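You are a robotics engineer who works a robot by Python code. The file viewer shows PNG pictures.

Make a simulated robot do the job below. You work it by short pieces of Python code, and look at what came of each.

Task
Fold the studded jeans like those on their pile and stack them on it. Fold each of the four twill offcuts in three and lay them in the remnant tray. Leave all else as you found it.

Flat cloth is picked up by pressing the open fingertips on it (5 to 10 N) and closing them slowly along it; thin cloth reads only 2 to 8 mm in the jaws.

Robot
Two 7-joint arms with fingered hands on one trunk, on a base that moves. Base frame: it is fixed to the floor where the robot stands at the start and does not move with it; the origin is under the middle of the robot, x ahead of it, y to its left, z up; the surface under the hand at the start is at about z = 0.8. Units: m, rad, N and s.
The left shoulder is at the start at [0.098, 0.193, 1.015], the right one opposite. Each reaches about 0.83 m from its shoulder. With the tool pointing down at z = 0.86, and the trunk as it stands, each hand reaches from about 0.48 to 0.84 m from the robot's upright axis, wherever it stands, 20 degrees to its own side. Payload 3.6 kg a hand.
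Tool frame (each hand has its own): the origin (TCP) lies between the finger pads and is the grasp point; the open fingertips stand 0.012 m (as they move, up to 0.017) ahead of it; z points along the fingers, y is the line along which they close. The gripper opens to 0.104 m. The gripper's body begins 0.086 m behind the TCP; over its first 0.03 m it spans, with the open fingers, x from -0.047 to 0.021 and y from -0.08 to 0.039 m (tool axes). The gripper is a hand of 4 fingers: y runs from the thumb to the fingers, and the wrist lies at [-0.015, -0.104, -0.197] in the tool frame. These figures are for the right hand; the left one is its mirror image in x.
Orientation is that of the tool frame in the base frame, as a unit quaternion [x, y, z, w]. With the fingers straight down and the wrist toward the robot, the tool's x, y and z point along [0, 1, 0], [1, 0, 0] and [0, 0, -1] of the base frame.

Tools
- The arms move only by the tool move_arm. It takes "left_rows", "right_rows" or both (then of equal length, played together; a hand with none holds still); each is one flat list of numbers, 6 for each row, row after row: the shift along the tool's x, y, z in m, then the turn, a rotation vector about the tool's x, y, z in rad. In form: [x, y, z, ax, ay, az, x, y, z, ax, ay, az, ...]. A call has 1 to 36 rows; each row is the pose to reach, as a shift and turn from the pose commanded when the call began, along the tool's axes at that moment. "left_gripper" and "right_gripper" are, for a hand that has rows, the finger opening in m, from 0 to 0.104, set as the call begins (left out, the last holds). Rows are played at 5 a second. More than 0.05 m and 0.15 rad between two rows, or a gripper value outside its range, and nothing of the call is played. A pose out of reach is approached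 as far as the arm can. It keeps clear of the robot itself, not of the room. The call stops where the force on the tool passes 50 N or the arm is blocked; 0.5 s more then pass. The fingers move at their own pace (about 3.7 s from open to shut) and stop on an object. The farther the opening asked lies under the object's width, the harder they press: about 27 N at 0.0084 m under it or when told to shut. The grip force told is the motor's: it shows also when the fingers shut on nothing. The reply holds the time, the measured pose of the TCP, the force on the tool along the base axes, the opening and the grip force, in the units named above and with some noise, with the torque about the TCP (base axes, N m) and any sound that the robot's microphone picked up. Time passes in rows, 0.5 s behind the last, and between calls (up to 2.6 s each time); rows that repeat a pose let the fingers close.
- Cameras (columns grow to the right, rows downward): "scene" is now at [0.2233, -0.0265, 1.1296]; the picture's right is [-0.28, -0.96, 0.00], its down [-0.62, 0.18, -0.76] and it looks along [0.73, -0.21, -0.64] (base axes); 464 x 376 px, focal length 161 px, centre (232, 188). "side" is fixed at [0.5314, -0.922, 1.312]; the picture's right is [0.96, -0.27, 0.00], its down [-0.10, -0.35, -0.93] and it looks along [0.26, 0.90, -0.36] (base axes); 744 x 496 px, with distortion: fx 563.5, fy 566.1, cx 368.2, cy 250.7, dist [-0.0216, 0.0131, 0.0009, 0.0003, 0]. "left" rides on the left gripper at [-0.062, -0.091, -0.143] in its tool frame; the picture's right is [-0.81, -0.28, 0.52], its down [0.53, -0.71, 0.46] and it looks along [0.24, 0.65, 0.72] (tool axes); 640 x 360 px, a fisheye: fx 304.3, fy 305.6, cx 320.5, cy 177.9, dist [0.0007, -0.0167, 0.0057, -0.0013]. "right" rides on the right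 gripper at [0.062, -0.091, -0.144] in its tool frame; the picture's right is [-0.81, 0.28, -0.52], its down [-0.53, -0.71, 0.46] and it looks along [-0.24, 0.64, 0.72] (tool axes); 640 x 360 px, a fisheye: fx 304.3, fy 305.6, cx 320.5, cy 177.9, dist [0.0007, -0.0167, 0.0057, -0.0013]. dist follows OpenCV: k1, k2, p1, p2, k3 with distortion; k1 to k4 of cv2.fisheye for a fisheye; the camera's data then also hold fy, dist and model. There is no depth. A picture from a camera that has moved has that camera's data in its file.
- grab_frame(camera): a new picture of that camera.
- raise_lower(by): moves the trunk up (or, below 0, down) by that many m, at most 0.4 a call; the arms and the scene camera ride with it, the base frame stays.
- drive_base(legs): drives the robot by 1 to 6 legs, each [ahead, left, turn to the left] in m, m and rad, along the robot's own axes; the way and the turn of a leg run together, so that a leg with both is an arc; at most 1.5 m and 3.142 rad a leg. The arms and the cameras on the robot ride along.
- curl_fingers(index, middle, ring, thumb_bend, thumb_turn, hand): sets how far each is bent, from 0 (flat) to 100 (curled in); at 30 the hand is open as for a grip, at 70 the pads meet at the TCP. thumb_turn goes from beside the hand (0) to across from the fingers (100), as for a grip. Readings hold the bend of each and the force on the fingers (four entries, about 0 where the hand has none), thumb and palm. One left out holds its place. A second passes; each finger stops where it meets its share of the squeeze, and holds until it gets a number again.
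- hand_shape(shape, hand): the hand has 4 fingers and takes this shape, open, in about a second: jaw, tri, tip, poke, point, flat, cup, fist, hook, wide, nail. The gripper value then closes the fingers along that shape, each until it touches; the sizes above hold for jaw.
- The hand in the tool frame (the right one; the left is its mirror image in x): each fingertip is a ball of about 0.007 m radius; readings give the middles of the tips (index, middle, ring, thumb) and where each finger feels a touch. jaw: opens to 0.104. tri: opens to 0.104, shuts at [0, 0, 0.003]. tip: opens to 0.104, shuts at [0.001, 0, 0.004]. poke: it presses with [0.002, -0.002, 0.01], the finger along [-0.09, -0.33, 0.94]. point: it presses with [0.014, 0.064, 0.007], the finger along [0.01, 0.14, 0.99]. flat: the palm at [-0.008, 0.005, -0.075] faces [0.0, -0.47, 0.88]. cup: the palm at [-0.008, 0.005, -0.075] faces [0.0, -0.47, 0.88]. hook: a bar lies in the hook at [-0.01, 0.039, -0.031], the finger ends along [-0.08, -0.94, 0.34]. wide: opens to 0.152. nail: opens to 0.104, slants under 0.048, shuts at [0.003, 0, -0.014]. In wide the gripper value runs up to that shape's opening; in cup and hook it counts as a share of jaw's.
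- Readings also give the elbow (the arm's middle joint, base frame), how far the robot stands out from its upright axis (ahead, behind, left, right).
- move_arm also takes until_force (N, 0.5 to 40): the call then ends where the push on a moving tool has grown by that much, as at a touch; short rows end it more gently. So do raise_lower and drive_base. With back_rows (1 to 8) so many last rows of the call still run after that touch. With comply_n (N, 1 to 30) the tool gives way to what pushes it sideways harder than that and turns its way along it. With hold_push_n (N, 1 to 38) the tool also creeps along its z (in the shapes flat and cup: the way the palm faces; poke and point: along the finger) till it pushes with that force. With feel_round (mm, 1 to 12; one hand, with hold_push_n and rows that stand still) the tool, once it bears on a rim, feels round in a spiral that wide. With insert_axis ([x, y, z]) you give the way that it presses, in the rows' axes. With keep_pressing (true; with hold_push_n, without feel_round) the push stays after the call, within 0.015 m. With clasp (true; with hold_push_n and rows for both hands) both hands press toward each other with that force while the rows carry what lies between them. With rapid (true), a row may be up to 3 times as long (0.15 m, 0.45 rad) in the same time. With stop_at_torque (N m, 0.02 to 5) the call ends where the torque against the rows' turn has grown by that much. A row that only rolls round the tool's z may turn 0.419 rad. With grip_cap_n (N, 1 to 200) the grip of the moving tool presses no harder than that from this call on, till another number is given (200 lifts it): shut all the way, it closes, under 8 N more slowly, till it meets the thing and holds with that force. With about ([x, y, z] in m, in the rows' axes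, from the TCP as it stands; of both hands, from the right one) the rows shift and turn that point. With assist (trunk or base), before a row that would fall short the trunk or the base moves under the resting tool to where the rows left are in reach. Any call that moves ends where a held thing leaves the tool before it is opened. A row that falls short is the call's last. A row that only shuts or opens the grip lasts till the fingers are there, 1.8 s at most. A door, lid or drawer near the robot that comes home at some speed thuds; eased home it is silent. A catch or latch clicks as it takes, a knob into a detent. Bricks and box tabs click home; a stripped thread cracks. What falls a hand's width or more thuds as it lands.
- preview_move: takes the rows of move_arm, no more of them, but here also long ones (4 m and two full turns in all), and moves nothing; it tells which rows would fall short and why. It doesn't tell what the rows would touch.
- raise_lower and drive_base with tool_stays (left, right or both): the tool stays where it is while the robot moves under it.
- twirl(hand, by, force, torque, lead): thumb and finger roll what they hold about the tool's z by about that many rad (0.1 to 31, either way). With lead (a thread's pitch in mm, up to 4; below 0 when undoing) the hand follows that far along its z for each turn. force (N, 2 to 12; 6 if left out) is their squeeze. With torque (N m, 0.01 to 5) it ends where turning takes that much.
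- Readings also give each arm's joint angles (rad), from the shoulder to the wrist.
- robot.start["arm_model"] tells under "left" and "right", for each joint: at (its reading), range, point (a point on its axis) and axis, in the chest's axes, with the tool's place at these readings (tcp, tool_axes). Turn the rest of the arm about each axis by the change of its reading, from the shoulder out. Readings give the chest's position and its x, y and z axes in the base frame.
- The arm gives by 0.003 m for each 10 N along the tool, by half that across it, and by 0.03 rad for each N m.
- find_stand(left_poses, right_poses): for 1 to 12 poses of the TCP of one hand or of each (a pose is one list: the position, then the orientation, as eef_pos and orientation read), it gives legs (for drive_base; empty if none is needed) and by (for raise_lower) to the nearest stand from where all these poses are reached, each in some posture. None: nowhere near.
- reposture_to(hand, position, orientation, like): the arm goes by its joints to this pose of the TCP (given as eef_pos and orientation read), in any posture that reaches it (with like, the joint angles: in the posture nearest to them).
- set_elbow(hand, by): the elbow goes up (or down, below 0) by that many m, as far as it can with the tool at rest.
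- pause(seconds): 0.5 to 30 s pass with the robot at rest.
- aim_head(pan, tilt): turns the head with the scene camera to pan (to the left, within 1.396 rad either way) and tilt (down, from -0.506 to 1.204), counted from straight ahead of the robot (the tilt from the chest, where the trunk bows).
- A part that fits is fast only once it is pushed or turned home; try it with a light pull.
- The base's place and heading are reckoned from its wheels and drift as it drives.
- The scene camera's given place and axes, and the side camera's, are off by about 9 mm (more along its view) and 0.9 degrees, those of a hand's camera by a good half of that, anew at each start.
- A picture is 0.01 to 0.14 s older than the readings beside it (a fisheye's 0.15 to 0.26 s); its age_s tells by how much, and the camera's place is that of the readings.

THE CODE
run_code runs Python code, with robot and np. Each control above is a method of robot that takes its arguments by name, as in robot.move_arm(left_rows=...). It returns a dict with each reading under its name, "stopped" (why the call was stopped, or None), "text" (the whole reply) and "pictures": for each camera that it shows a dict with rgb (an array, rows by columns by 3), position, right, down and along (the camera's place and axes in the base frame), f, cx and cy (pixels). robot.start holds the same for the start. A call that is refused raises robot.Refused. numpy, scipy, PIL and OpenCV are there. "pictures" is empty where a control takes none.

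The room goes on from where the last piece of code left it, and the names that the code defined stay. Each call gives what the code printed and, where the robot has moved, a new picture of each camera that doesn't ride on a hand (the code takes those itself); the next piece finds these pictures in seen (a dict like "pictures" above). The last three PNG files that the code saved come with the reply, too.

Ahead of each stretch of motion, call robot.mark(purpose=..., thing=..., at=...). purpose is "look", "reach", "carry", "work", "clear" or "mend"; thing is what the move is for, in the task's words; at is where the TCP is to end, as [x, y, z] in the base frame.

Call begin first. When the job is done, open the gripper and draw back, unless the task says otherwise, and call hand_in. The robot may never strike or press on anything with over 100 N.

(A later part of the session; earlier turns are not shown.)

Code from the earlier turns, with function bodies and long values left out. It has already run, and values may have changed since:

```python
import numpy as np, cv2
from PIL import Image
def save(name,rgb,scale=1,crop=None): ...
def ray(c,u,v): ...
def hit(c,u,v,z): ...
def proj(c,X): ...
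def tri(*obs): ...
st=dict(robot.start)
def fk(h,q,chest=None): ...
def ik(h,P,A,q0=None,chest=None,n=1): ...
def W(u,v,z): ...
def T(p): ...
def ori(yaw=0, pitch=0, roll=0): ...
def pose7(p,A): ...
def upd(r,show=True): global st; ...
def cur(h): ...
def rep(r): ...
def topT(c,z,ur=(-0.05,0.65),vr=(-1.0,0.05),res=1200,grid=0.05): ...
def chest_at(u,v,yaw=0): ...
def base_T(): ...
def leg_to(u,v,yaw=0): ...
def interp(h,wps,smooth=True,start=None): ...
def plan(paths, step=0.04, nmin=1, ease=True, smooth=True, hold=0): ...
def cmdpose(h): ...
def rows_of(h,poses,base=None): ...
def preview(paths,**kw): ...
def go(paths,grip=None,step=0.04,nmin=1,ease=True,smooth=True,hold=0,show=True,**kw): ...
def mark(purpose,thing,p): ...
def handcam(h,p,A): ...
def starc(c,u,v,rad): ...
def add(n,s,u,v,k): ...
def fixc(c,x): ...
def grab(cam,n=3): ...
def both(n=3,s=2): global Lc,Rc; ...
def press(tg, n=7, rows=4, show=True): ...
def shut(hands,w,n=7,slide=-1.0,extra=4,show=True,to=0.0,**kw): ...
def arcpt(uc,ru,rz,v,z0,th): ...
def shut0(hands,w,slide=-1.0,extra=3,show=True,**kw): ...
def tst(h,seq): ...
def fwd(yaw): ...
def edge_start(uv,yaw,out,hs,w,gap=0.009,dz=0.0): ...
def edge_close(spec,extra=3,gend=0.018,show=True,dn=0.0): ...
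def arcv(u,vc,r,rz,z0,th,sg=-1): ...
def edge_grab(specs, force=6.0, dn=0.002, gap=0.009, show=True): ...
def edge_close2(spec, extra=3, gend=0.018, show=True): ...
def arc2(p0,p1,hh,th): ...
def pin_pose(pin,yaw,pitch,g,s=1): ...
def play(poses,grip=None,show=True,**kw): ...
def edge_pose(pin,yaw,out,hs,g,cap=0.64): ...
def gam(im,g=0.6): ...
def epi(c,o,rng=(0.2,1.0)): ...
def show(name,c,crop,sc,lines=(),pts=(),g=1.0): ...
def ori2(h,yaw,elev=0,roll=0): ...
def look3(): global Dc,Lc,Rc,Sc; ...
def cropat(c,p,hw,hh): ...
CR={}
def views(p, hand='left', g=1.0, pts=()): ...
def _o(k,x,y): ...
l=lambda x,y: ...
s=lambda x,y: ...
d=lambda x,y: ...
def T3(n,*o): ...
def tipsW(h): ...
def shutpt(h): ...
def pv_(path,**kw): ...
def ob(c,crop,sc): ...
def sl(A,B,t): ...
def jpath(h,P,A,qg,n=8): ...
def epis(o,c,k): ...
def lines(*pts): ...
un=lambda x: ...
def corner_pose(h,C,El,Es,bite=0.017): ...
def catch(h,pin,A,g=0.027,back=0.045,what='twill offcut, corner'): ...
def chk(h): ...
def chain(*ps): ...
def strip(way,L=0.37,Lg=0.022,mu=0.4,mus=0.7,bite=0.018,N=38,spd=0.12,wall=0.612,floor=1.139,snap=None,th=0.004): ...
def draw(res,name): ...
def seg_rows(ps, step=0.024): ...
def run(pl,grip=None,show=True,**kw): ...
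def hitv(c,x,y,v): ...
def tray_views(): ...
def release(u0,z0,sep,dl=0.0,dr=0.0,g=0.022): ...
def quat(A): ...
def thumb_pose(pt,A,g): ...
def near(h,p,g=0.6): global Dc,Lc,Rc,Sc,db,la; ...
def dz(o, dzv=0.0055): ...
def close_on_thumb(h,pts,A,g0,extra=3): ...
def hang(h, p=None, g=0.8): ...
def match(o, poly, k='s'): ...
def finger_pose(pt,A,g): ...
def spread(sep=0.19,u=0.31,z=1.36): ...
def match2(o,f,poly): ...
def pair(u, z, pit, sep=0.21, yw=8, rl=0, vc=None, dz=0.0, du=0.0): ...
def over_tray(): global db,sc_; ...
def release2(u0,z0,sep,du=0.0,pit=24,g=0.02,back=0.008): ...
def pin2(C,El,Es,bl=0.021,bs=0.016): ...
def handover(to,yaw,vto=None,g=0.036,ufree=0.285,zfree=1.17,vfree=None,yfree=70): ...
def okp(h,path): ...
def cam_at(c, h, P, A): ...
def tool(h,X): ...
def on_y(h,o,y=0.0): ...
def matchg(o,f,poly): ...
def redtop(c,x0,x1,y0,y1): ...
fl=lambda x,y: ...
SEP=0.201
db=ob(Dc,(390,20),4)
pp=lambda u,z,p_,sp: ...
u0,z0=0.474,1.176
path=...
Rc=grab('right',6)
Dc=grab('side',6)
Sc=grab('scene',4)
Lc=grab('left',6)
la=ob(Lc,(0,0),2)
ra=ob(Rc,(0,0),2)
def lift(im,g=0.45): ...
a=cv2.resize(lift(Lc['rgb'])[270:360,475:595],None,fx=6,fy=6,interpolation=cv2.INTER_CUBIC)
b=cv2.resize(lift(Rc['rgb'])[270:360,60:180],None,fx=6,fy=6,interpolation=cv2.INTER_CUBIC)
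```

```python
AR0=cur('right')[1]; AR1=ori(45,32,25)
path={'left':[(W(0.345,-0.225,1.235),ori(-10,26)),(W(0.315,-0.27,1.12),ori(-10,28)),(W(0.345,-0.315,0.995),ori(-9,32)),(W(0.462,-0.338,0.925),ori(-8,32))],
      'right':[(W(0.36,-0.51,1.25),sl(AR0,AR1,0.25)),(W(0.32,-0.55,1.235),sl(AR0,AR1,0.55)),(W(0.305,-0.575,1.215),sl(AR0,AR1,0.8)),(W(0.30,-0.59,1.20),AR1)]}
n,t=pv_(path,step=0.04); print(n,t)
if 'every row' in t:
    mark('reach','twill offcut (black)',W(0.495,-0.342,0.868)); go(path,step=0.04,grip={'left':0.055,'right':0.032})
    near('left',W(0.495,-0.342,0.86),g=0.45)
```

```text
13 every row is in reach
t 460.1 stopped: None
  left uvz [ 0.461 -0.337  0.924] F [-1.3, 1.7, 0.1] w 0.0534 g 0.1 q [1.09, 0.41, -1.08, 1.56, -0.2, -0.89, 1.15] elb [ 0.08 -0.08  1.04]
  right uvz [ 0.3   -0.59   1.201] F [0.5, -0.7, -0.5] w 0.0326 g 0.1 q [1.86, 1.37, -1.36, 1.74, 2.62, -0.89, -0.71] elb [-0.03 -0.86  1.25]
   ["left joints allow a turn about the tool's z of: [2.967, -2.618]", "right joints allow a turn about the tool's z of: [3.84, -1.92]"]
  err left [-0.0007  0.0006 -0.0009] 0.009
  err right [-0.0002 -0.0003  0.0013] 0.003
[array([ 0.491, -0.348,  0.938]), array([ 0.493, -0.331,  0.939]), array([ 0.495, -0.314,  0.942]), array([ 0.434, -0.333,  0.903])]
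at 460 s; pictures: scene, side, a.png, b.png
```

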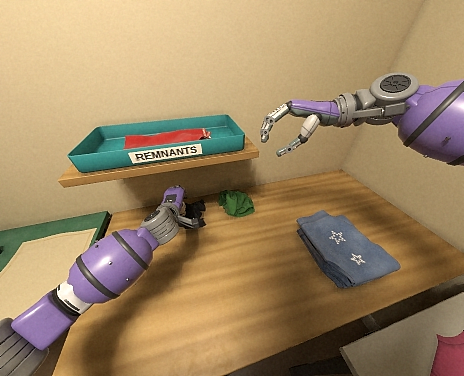

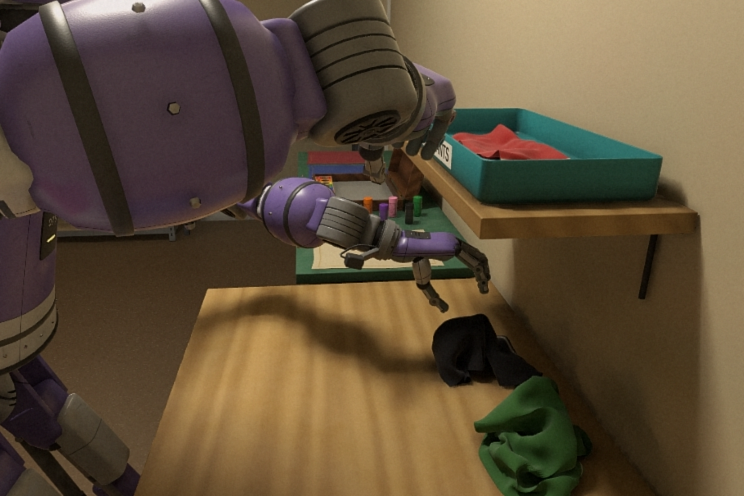

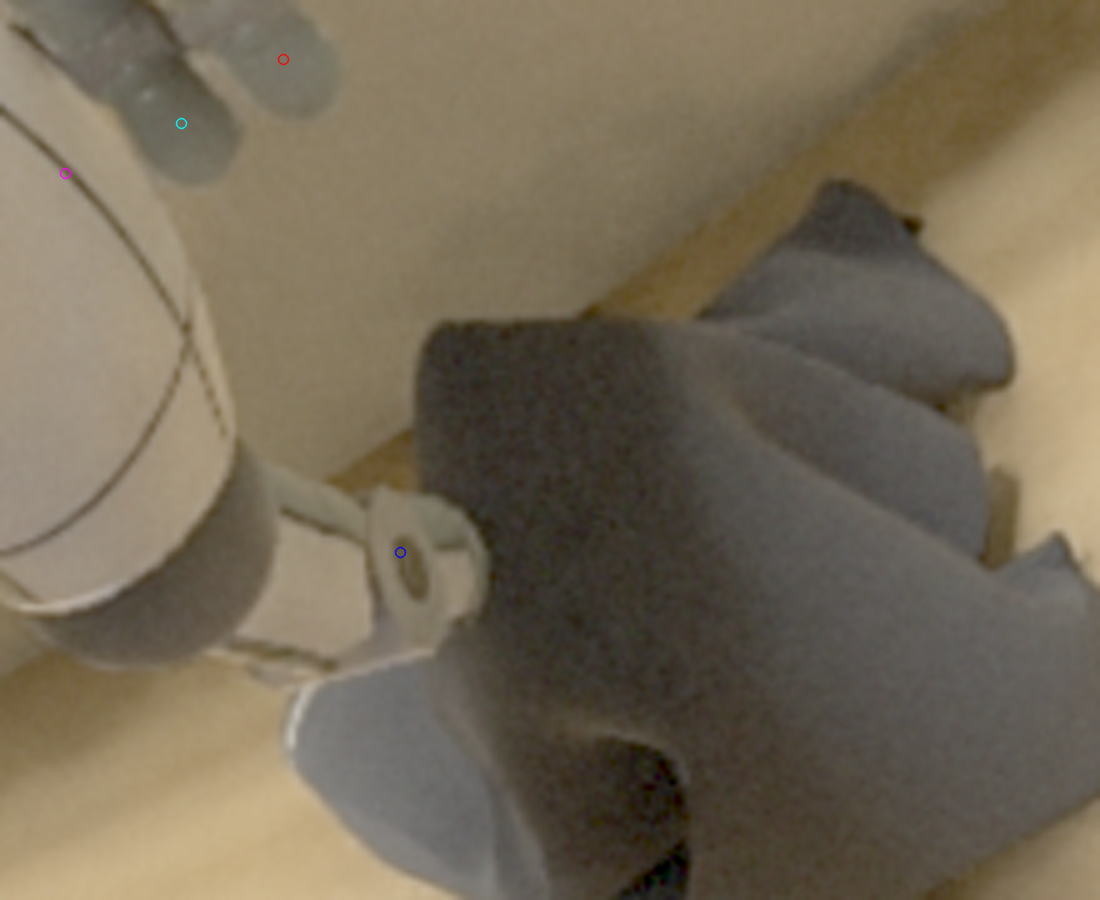

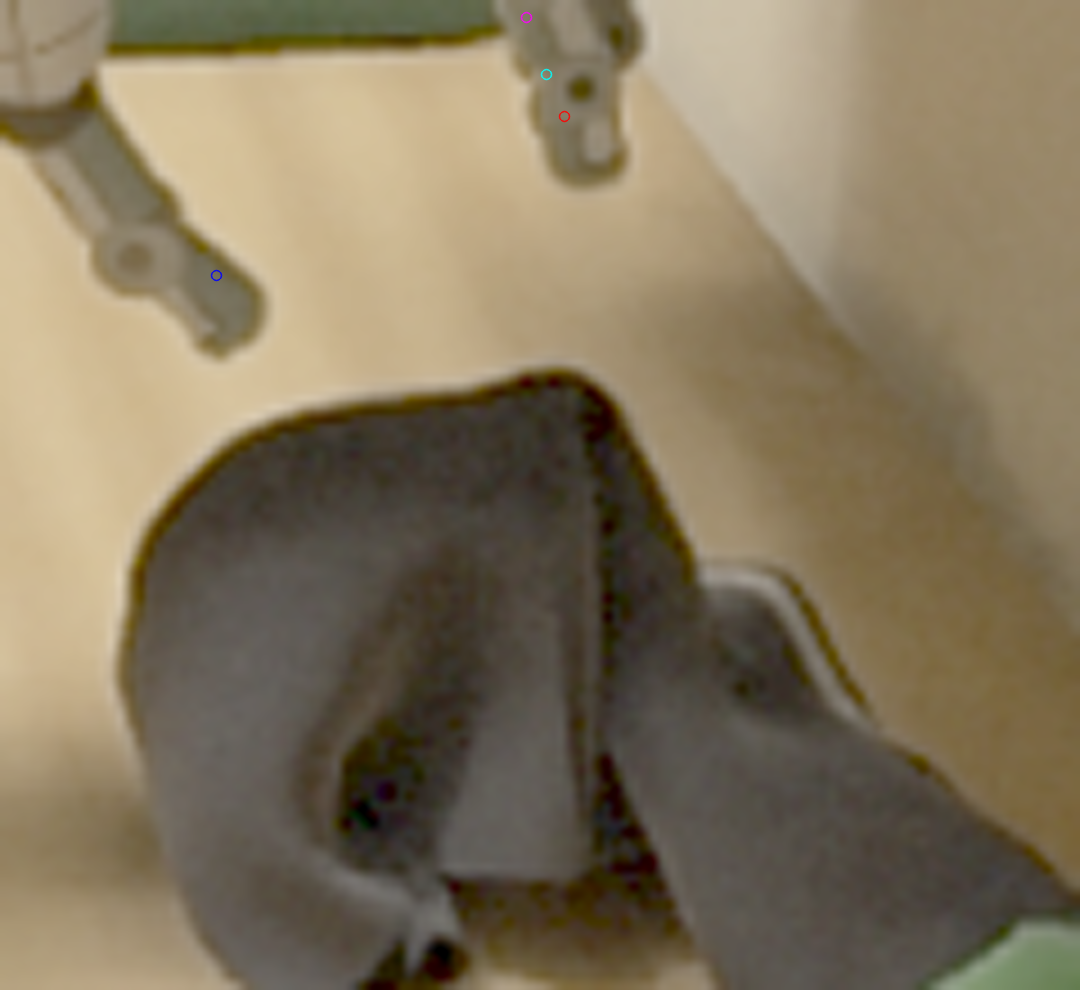

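```python
Pk=T3('peak',la(435,328),db(565,375))
pk=T(Pk); A=ori(-8,24)
tg=W(pk[0]-0.010,pk[1]-0.008,pk[2]-0.032)
path={'left':[(W(pk[0]-0.012,pk[1]-0.006,pk[2]+0.012),ori(-8,27)),(tg,A)]}
n,t=pv_(path,step=0.02); print(n,t)
mark('reach','twill offcut (black)',tg); go(path,step=0.02,show=False)
r=run({'left':[(tg,A)]*11},grip={'left':0.0})
print(st['left_fingertips'])
mark('carry','twill offcut (black)',W(0.44,-0.345,0.96))
go({'left':[(W(0.47,-0.345,0.91),ori(-8,27)),(W(0.43,-0.345,0.965),ori(-10,30))]},step=0.03)
```

```text
peak [ 0.498 -0.34   0.886] [0.0023, 0.0023]
5 every row is in reach
t 464.3 stopped: None
  left uvz [ 0.488 -0.348  0.855] F [-0.6, 1.2, -0.1] w 0.0 g 26.9 q [1.14, 0.26, -1.11, 1.2, -0.11, -0.75, 1.13] elb [ 0.1  -0.12  1.04]
  right uvz [ 0.3   -0.59   1.201] F [0.2, -0.6, -0.8] w 0.0326 g 0.1 q [1.86, 1.37, -1.36, 1.74, 2.62, -0.89, -0.71] elb [-0.03 -0.86  1.25]
   ['left_mean force: [-0.7, 1.14, -0.11]', 'right_mean force: [0.18, -0.57, -0.77]', "left joints allow a turn about the tool's z of: [0.698, -1.396]"]
[[-0.0067, 0.0026, 0.0041], [0.0057, 0.004, 0.0046], [0.028, -0.0008, 0.0009], [-0.0012, -0.0126, 0.0038]]
t 465.9 stopped: None
  left uvz [ 0.431 -0.345  0.964] F [-1.0, 1.8, -0.3] w 0.0 g 27.2 q [1.12, 0.47, -1.07, 1.77, -0.07, -1.03, 1.08] elb [ 0.08 -0.06  1.05]
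  right uvz [ 0.3   -0.59   1.201] F [0.2, -0.5, -0.8] w 0.0326 g 0.1 q [1.86, 1.37, -1.36, 1.74, 2.62, -0.89, -0.71] elb [-0.03 -0.86  1.25]
   ["left joints allow a turn about the tool's z of: [1.047, -2.967]"]
  err left [ 0.0006  0.0004 -0.0006] 0.005
at 466 s; pictures: scene, side
```

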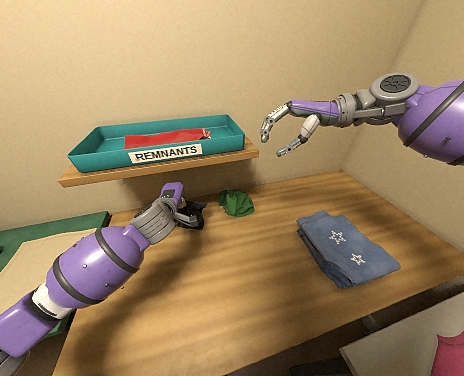

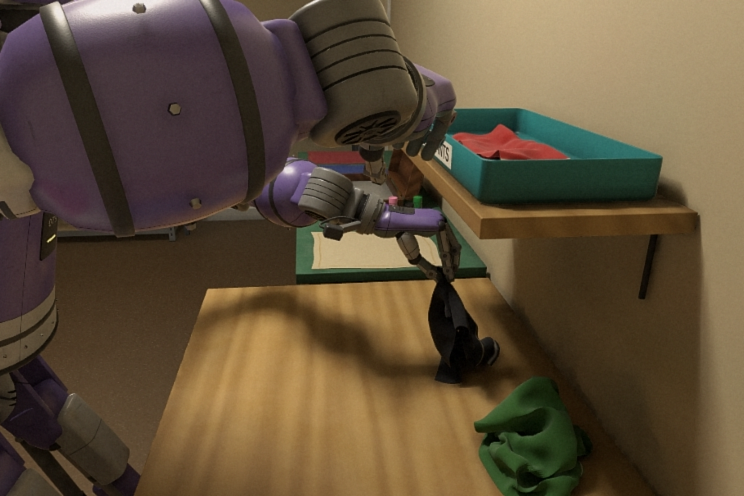

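```python
AR0=cur('right')[1]; AR1=ori2('right',96,15,-8)
path={'left':[(W(0.345,-0.345,1.03),ori(-18,30,-2)),(W(0.305,-0.345,1.15),ori(-32,30,-4)),(W(0.295,-0.345,1.28),ori(-45,28,-6))],
      'right':[(W(0.29,-0.585,1.17),sl(AR0,AR1,0.3)),(W(0.28,-0.56,1.115),sl(AR0,AR1,0.65)),(W(0.278,-0.51,1.065),AR1)]}
n,t=pv_(path,step=0.035); print(n,t)
if 'every row' in t:
    mark('carry','twill offcut (black), let it hang',path['left'][-1][0]); go(path,step=0.035)
```

```text
15 every row is in reach
t 469.9 stopped: None
  left uvz [ 0.294 -0.345  1.281] F [-0.8, 1.7, 0.0] w 0.0 g 27.2 q [1.74, 0.76, -0.77, 2.09, 1.35, -1.16, 0.5] elb [0.11 0.02 1.23]
  right uvz [ 0.278 -0.511  1.065] F [1.2, -1.1, -1.4] w 0.0326 g 0.0 q [0.45, 0.92, -0.4, 1.78, 2.78, -0.65, -0.04] elb [-0.08 -0.8   1.06]
   ["left joints allow a turn about the tool's z of: [3.316, -3.142]", "right joints allow a turn about the tool's z of: [2.618, -1.92]"]
  err left [-0.0011 -0.0003  0.0008] 0.005
  err right [ 0.0001 -0.0005 -0.0002] 0.002
at 470 s; pictures: scene, side
```

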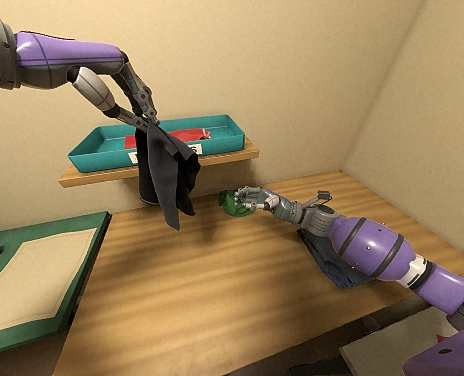

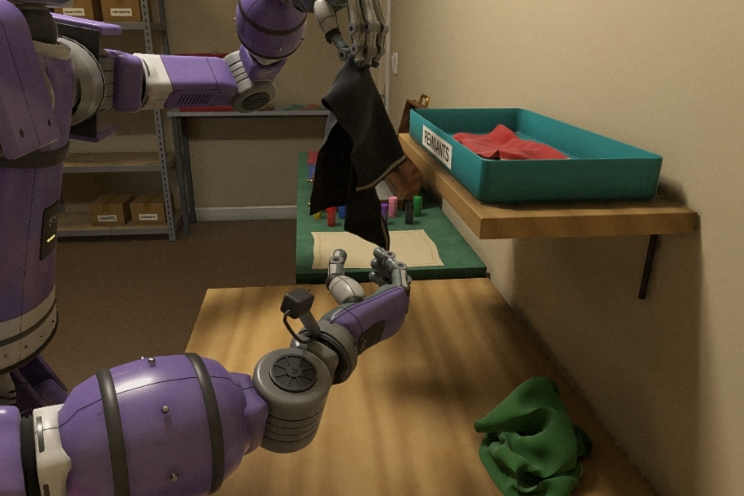

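```python
def look3(n=1):
    global Lc,Rc,Sc,Dc
    Lc=grab('left',n); Sc=grab('scene',max(2,n)); Dc=grab('side',n); Rc=grab('right',n)
def hang(h,p=None,g=0.8,n=1):
    look3(n); o='right' if h=='left' else 'left'; H=Lc if o=='left' else Rc
    p=cur(h)[0]-[0,0,0.2] if p is None else p
    for k,c,hw,hh,sc,nm in(('l',H,320,180,2,'a.png'),('s',Sc,70,90,6,'b.png'),('d',Dc,110,190,3.2,'c.png')):
        cr=cropat(c,p,hw,hh) if k!='l' else (0,0,640,360); CR[k]=(c,cr,sc); show(nm,c,cr,sc,g=g*(0.8 if k=='d' else 1))
hang('left',g=0.5,n=3)
```

```text
at 471 s; pictures: a.png, b.png, c.png
```

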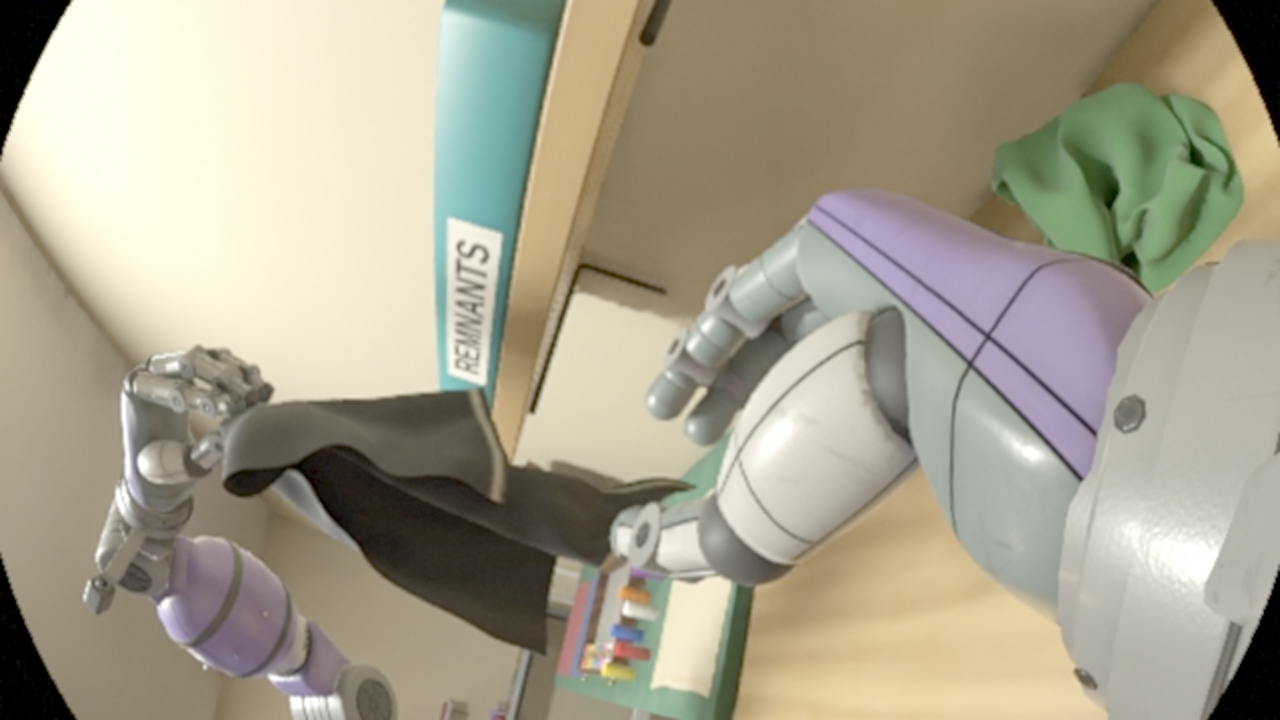

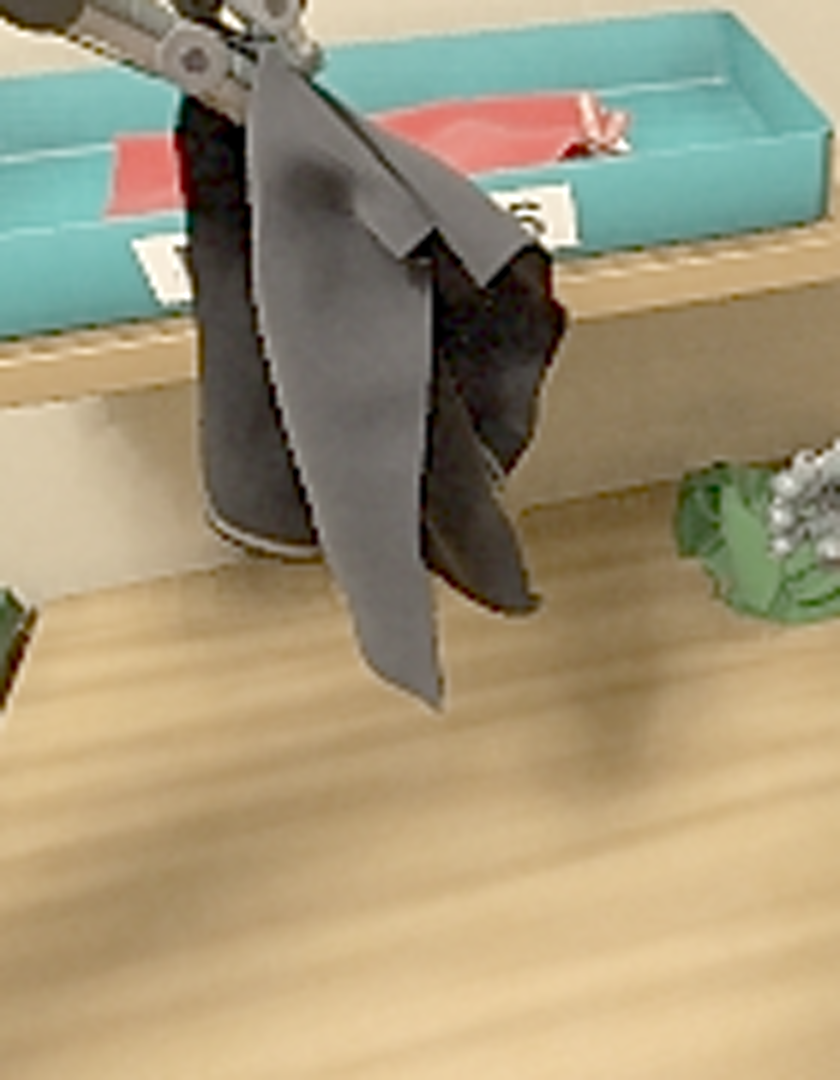

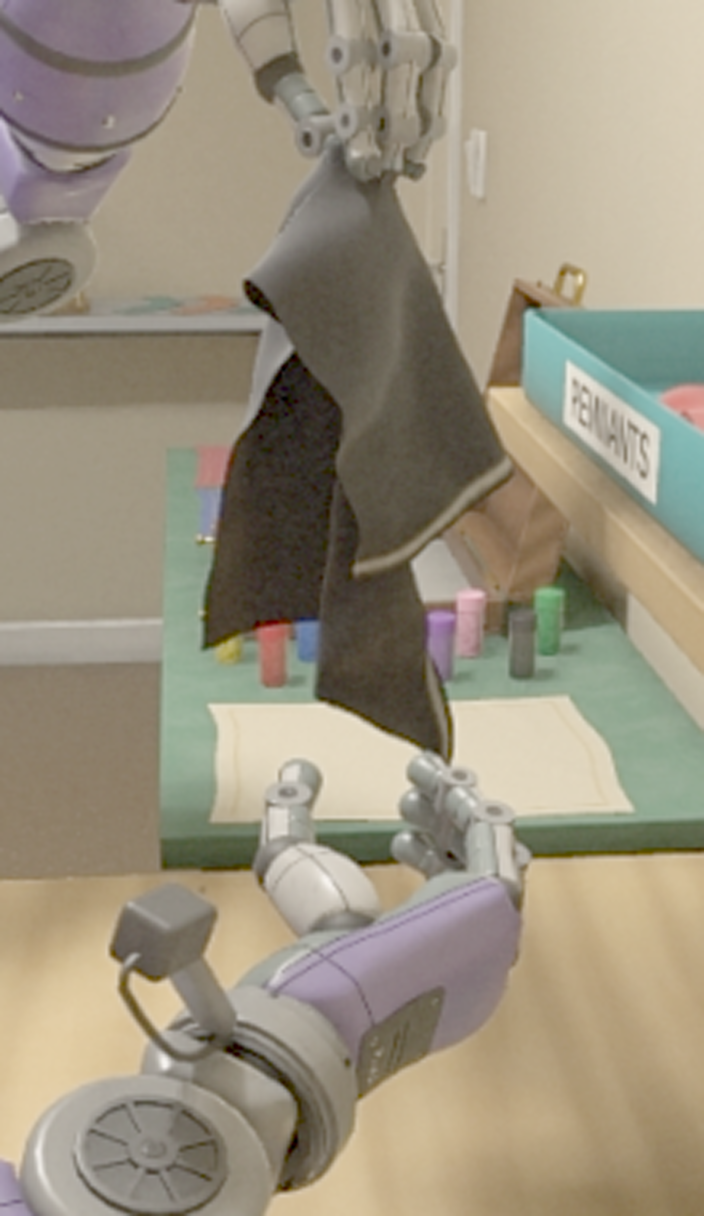

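```python
K1=T3('K1',l(503,503),s(505,480),d(355,577)); K1l=T3('K1 long',l(480,391),d(512,465),s(567,320))
K2=T3('K2',l(545,653),s(440,712),d(205,648))
K3=T3('K3',l(695,487),s(540,602),d(448,760)); K3s=T3('K3 short',l(600,568),d(318,697),s(430,560))
a_=T3('K2 long',l(553,570),d(305,622))
K2l=match(l(549,600),[(205,648),(260,630),(318,620)],'d'); match(l(549,600),[(440,712),(365,670),(320,550)])
K2s=match(l(480,630),[(205,648),(222,530),(235,440)],'d'); match(l(480,630),[(440,712),(435,580),(420,500)])
match(l(400,585),[(205,648),(222,530),(235,440),(290,350)],'d')
pin,a,b,n=pin2(K2,K2l,K2s)
K1s=match(l(450,478),[(355,577),(355,520),(335,460),(340,400)],'d')
pin2(K1,K1l,K1s); print(T(cur('left')[0]))
```

```text
K1 [ 0.289 -0.382  1.109] [0.003, 0.0011, 0.0034]
K1 long [ 0.341 -0.411  1.148] [0.016, 0.016, 0.0063]
K2 [ 0.223 -0.345  1.066] [0.0031, 0.0029, 0.0028]
K3 [ 0.325 -0.381  1.015] [0.0023, 0.0107, 0.0092]
K3 short [ 0.283 -0.347  1.054] [0.0073, 0.0146, 0.0203]
K2 long [ 0.27  -0.342  1.075] [0.0014, 0.0014]
[ 0.251 -0.354  1.075] 0.0001 [260. 630.]
[ 0.255 -0.316  1.072] 0.0 [356. 646.]
[ 0.223 -0.472  1.105] 0.0023 [205. 648.]
[ 0.225 -0.353  1.105] 0.0001 [437. 627.]
[ 0.223 -0.536  1.125] 0.0013 [205. 648.]
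long [ 0.91 -0.28  0.29] short [-0.01 -0.96  0.29] n [ 0.21 -0.29 -0.94] pin [ 0.239 -0.372  1.078]
[ 0.288 -0.393  1.139] 0.0 [351. 508.]
long [ 0.73 -0.41  0.54] short [-0.03 -0.34  0.94] n [0.26 0.91 0.34] pin [ 0.303 -0.4    1.146]
[ 0.29394461 -0.34531025  1.2808    ]
at 471 s; pictures: none, as the robot has not moved
```

```python
path={'left':[(W(0.322,-0.345,1.252),ori(-2,28,-6))],'right':[(W(0.27,-0.485,1.05),ori2('right',88,10,-3))]}
n,t=pv_(path,step=0.03,nmin=8); print(n,t)
if 'every row' in t:
    mark('reach','twill offcut (black), corner',path['right'][-1][0]); go(path,step=0.03,nmin=8)
```

```text
9 every row is in reach
t 473.4 stopped: None
  left uvz [ 0.322 -0.345  1.251] F [-1.1, 1.5, -0.3] w 0.0 g 26.6 q [1.87, 0.52, -1.04, 2.22, 0.67, -1.78, 1.3] elb [ 0.16 -0.04  1.25]
  right uvz [ 0.269 -0.486  1.05 ] F [0.7, -0.5, -1.2] w 0.0326 g 0.0 q [0.27, 0.75, -0.22, 1.94, 2.41, -0.48, 0.05] elb [-0.12 -0.77  1.01]
   ["left joints allow a turn about the tool's z of: [4.189, -1.571]", "right joints allow a turn about the tool's z of: [3.142, -2.443]"]
  err left [ 0.     -0.0004 -0.001 ] 0.001
  err right [-0.0007 -0.0005  0.0003] 0.004
at 473 s; pictures: scene, side
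```

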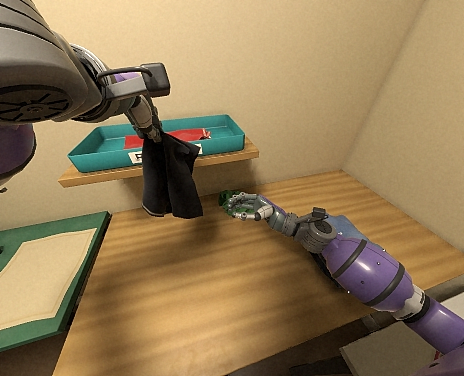

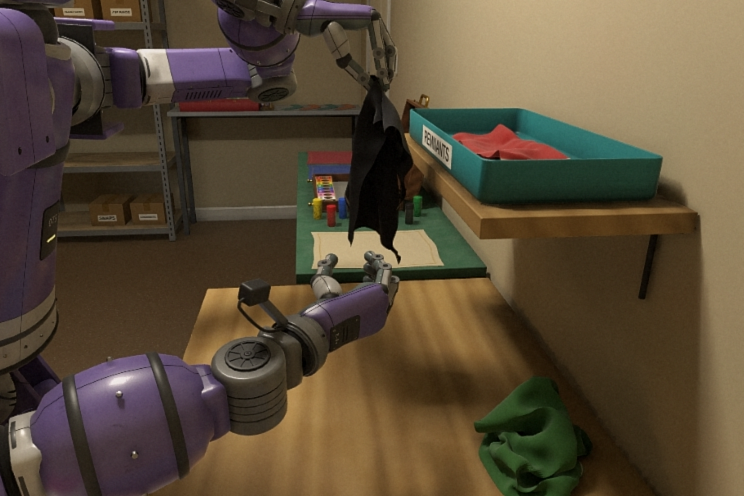

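```python
hang('left',g=0.5,n=3)
```

```text
at 474 s; pictures: a.png, b.png, c.png
```

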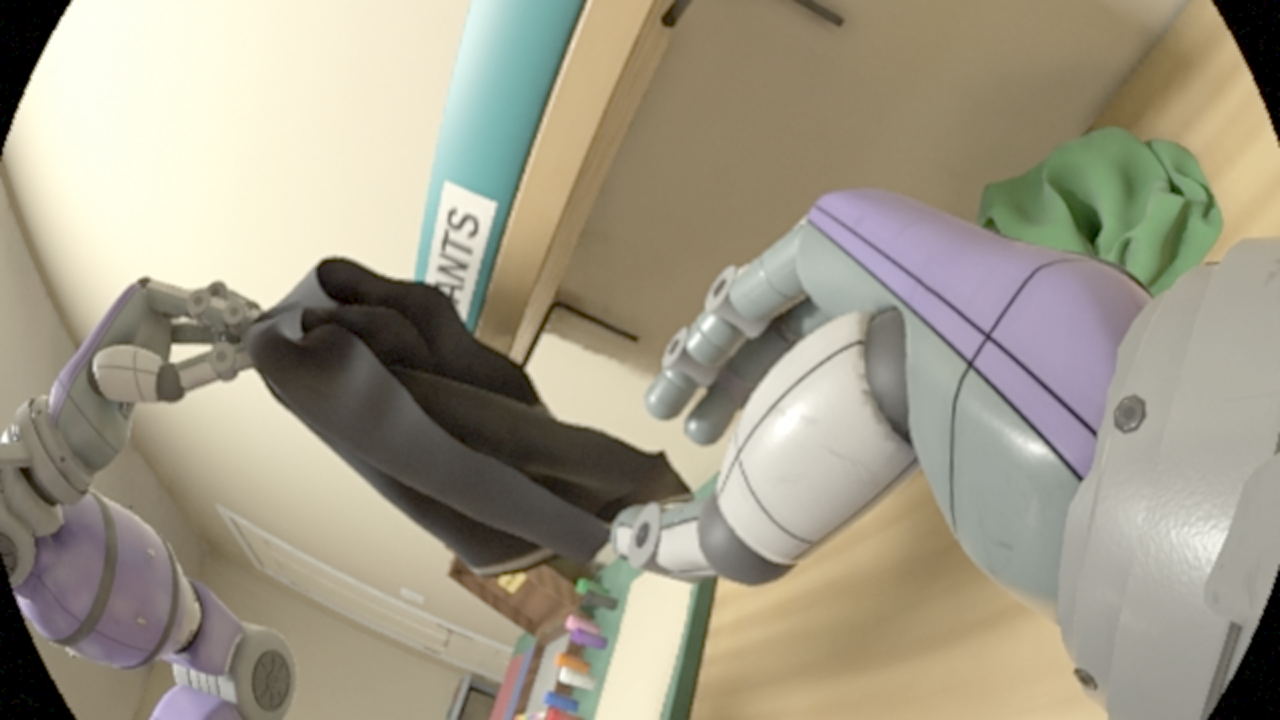

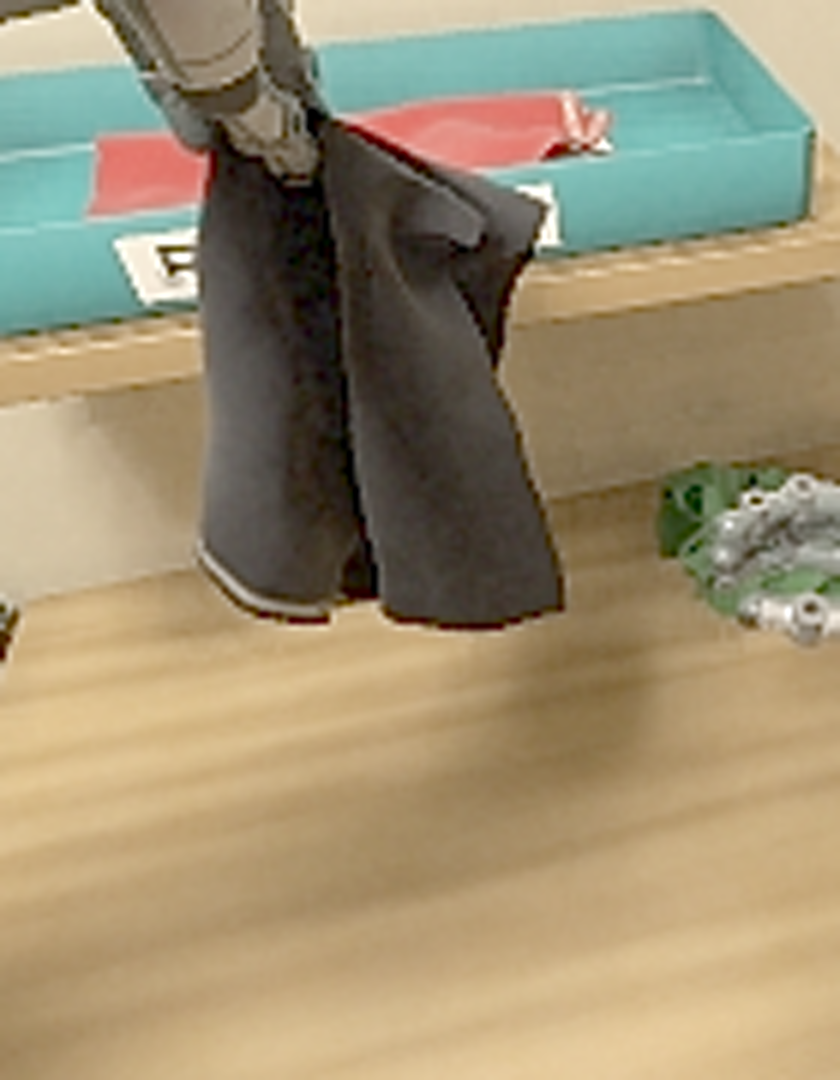

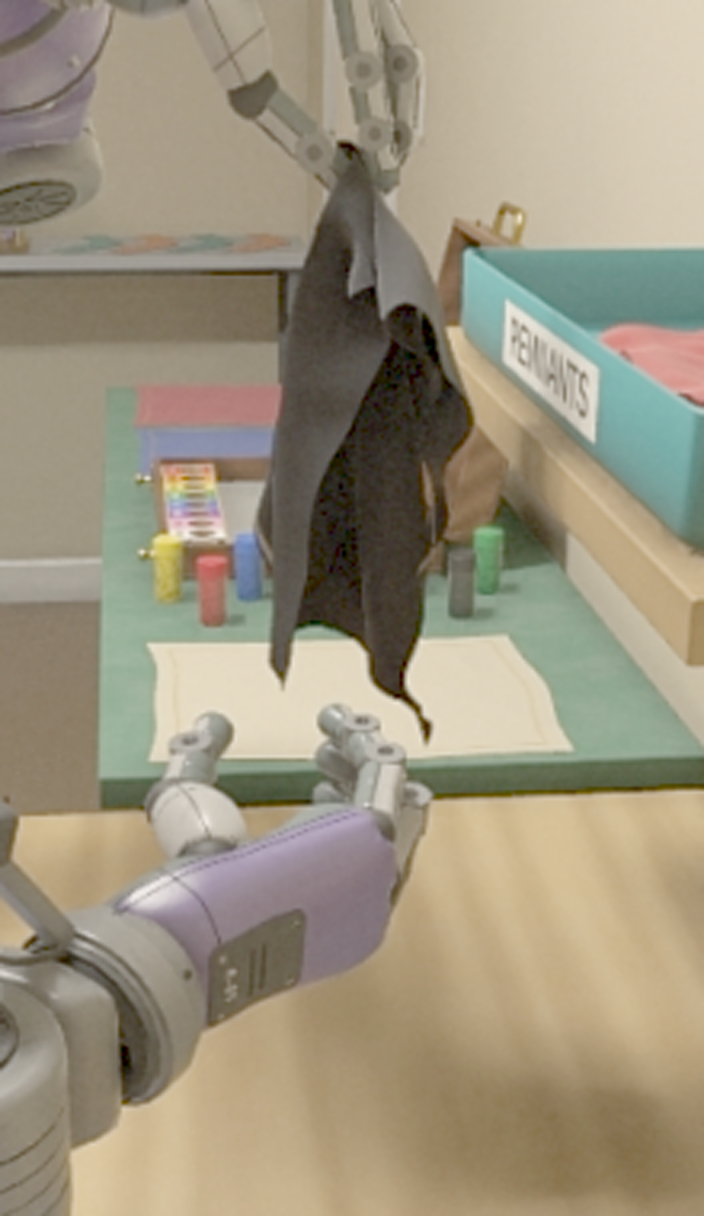

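```python
K2=T3('K2',s(565,610),d(283,688))
Es=match(s(552,530),[(283,688),(296,630),(305,560),(318,490)],'d')
Es2=match(s(520,440),[(283,688),(296,630),(305,560),(318,490),(385,360)],'d')
El=match(s(470,630),[(283,688),(270,660),(272,600)],'d'); El2=match(l(585,565),[(565,610),(480,630),(380,615)])
El3=match(s(385,617),[(283,688),(270,660),(272,600),(285,560)],'d')
pin,a,b,n=pin2(K2,El,Es)
views(K2,hand='right',g=0.5,pts=[K2,Es,El,pin])
```

```text
K2 [ 0.283 -0.402  1.034] [0.0009, 0.0009]
[ 0.291 -0.403  1.075] 0.0001 [300. 600.]
[ 0.299 -0.397  1.12 ] 0.0 [317. 494.]
[ 0.281 -0.361  1.035] 0.0 [270. 656.]
[ 0.272 -0.381  1.045] 0.0 [516. 622.]
[ 0.285 -0.329  1.05 ] 0.0001 [272. 603.]
long [-0.04  1.    0.02] short [ 0.2  -0.03  0.98] n [ 0.98  0.04 -0.19] pin [ 0.287 -0.386  1.055]
at 474 s; pictures: a.png, b.png, c.png
```

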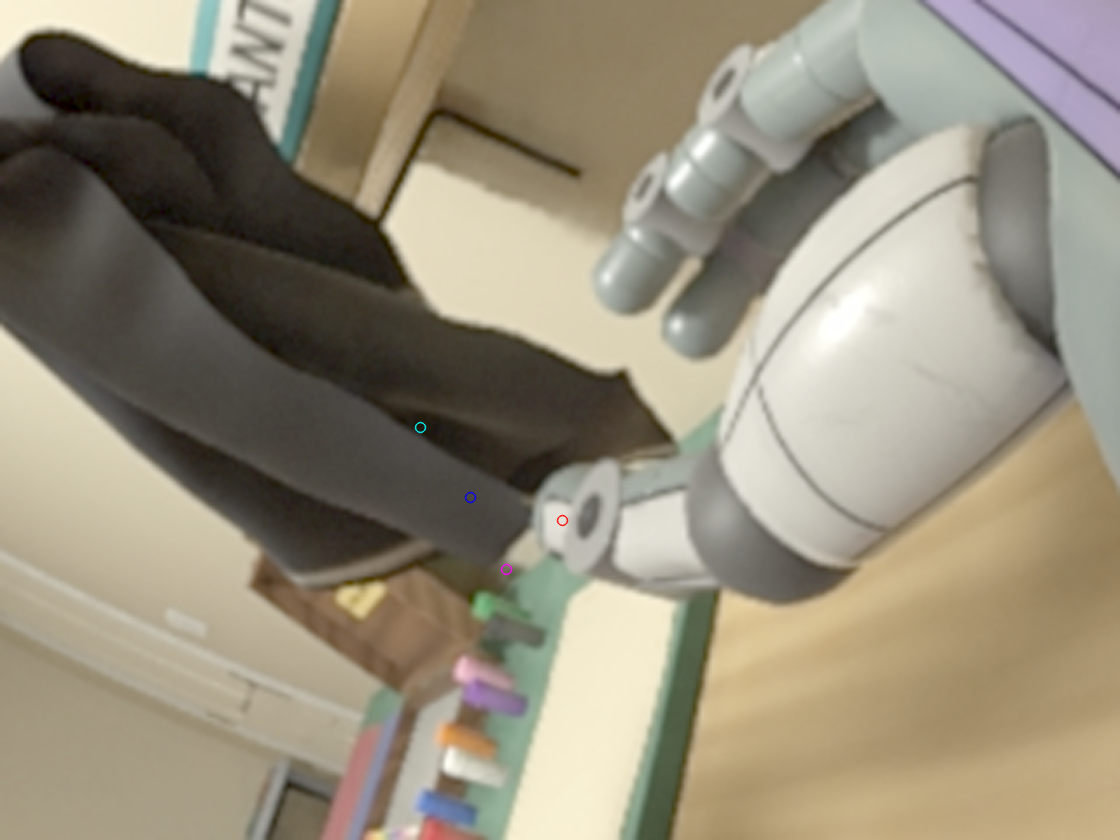

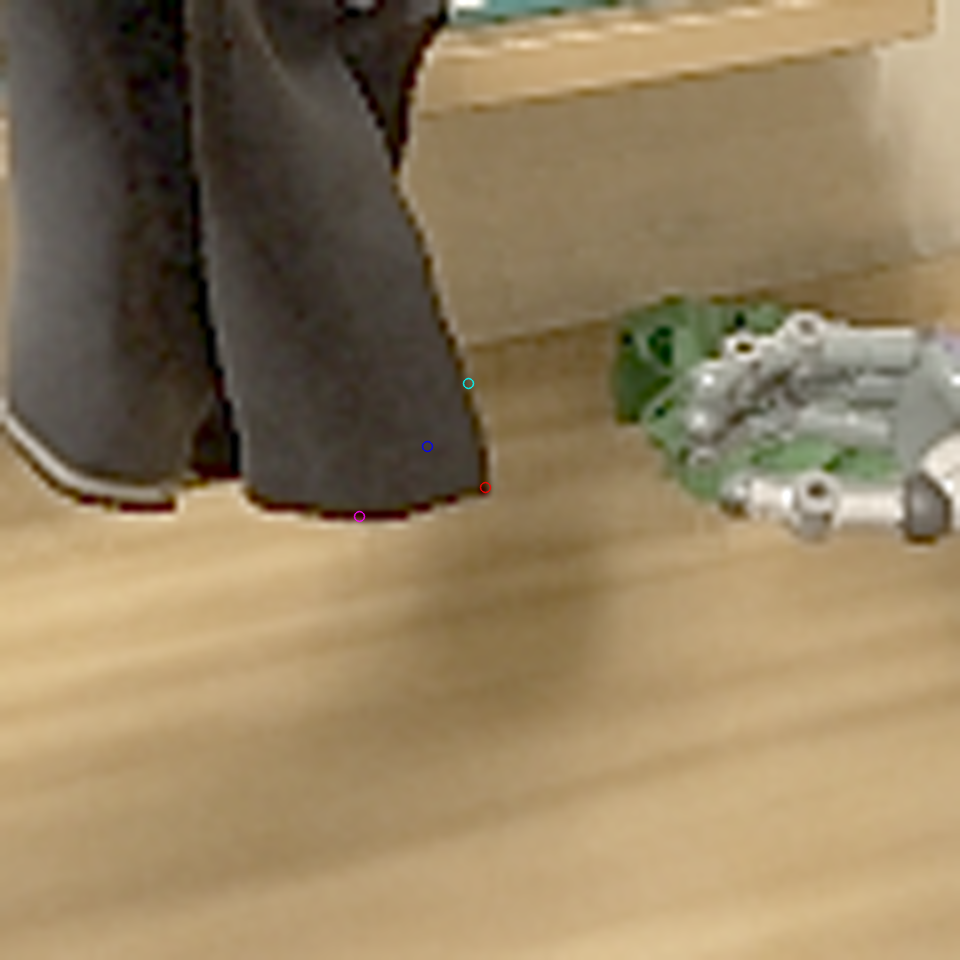

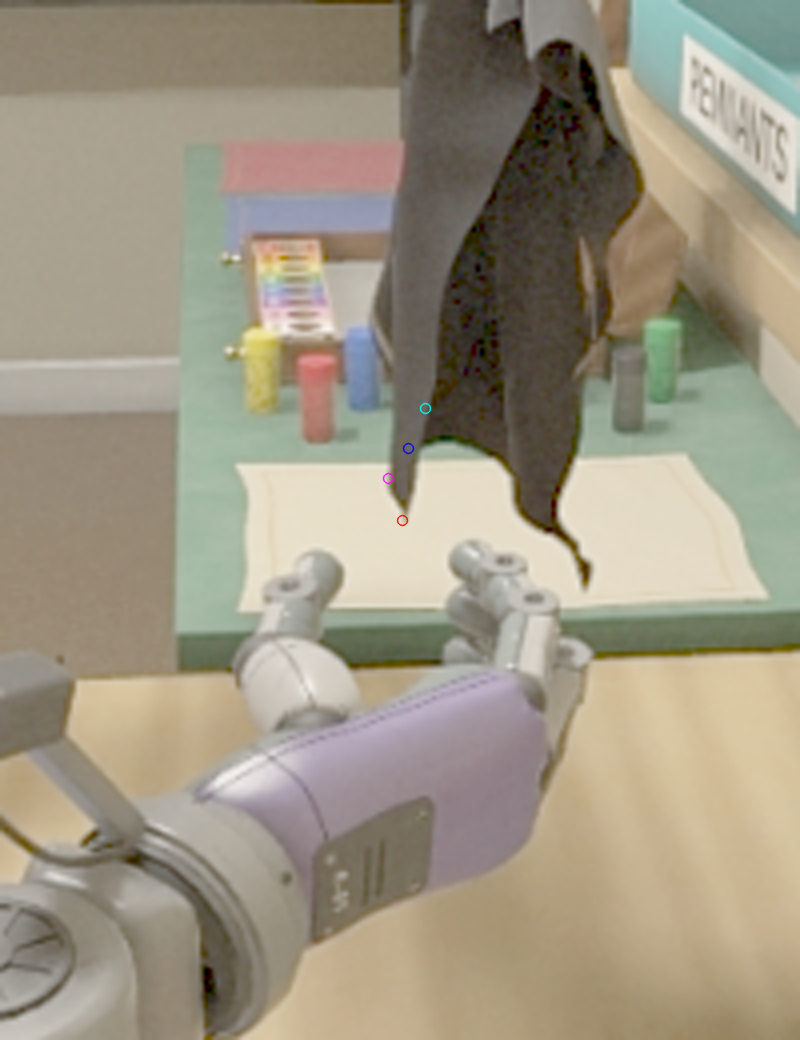

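```python
def chk(h,g=1.0,n=1):
    look3(n); p,A=cur(h); sg=1 if h=='right' else -1
    views(p,hand=h,g=g,pts=[shutpt(h),p+A@np.array([sg*0.006,0,.004]),p+A@np.array([-sg*0.011,0,.004])])
def catch(h,pin,A,g=0.027,back=0.045,what='twill offcut, corner',gm=1.0):
    global Hold
    tg=pin-A[:,2]*0.0035
    path={h:[(tg-A[:,2]*back,A),(tg,A)]}
    n,t=pv_(path,step=0.02); print(t)
    if 'every row' not in t: return False
    Hold=Lc if h=='left' else Rc
    mark('reach',what,tg); go(path,grip={h:g},step=0.02,hold=1)
    chk(h,gm,3); return True
catch('right',W(0.284,-0.386,1.056),ori2('right',93,4,-9),g=0.028,what='twill offcut (black), corner',gm=0.5)
```

```text
every row is in reach
t 476.2 stopped: None
  left uvz [ 0.322 -0.346  1.252] F [-1.1, 1.4, -0.2] w 0.0 g 26.8 q [1.87, 0.52, -1.04, 2.21, 0.67, -1.78, 1.3] elb [ 0.16 -0.04  1.25]
  right uvz [ 0.285 -0.389  1.055] F [0.8, -1.0, -1.1] w 0.0269 g 0.1 q [0.76, 0.88, -0.83, 1.99, 2.13, -0.15, 0.5] elb [-0.02 -0.79  1.06]
   ["right joints allow a turn about the tool's z of: [2.967, -3.142]"]
  err right [ 0.0004  0.0001 -0.0012] 0.004
at 476 s; pictures: scene, side, a.png, b.png, c.png
```

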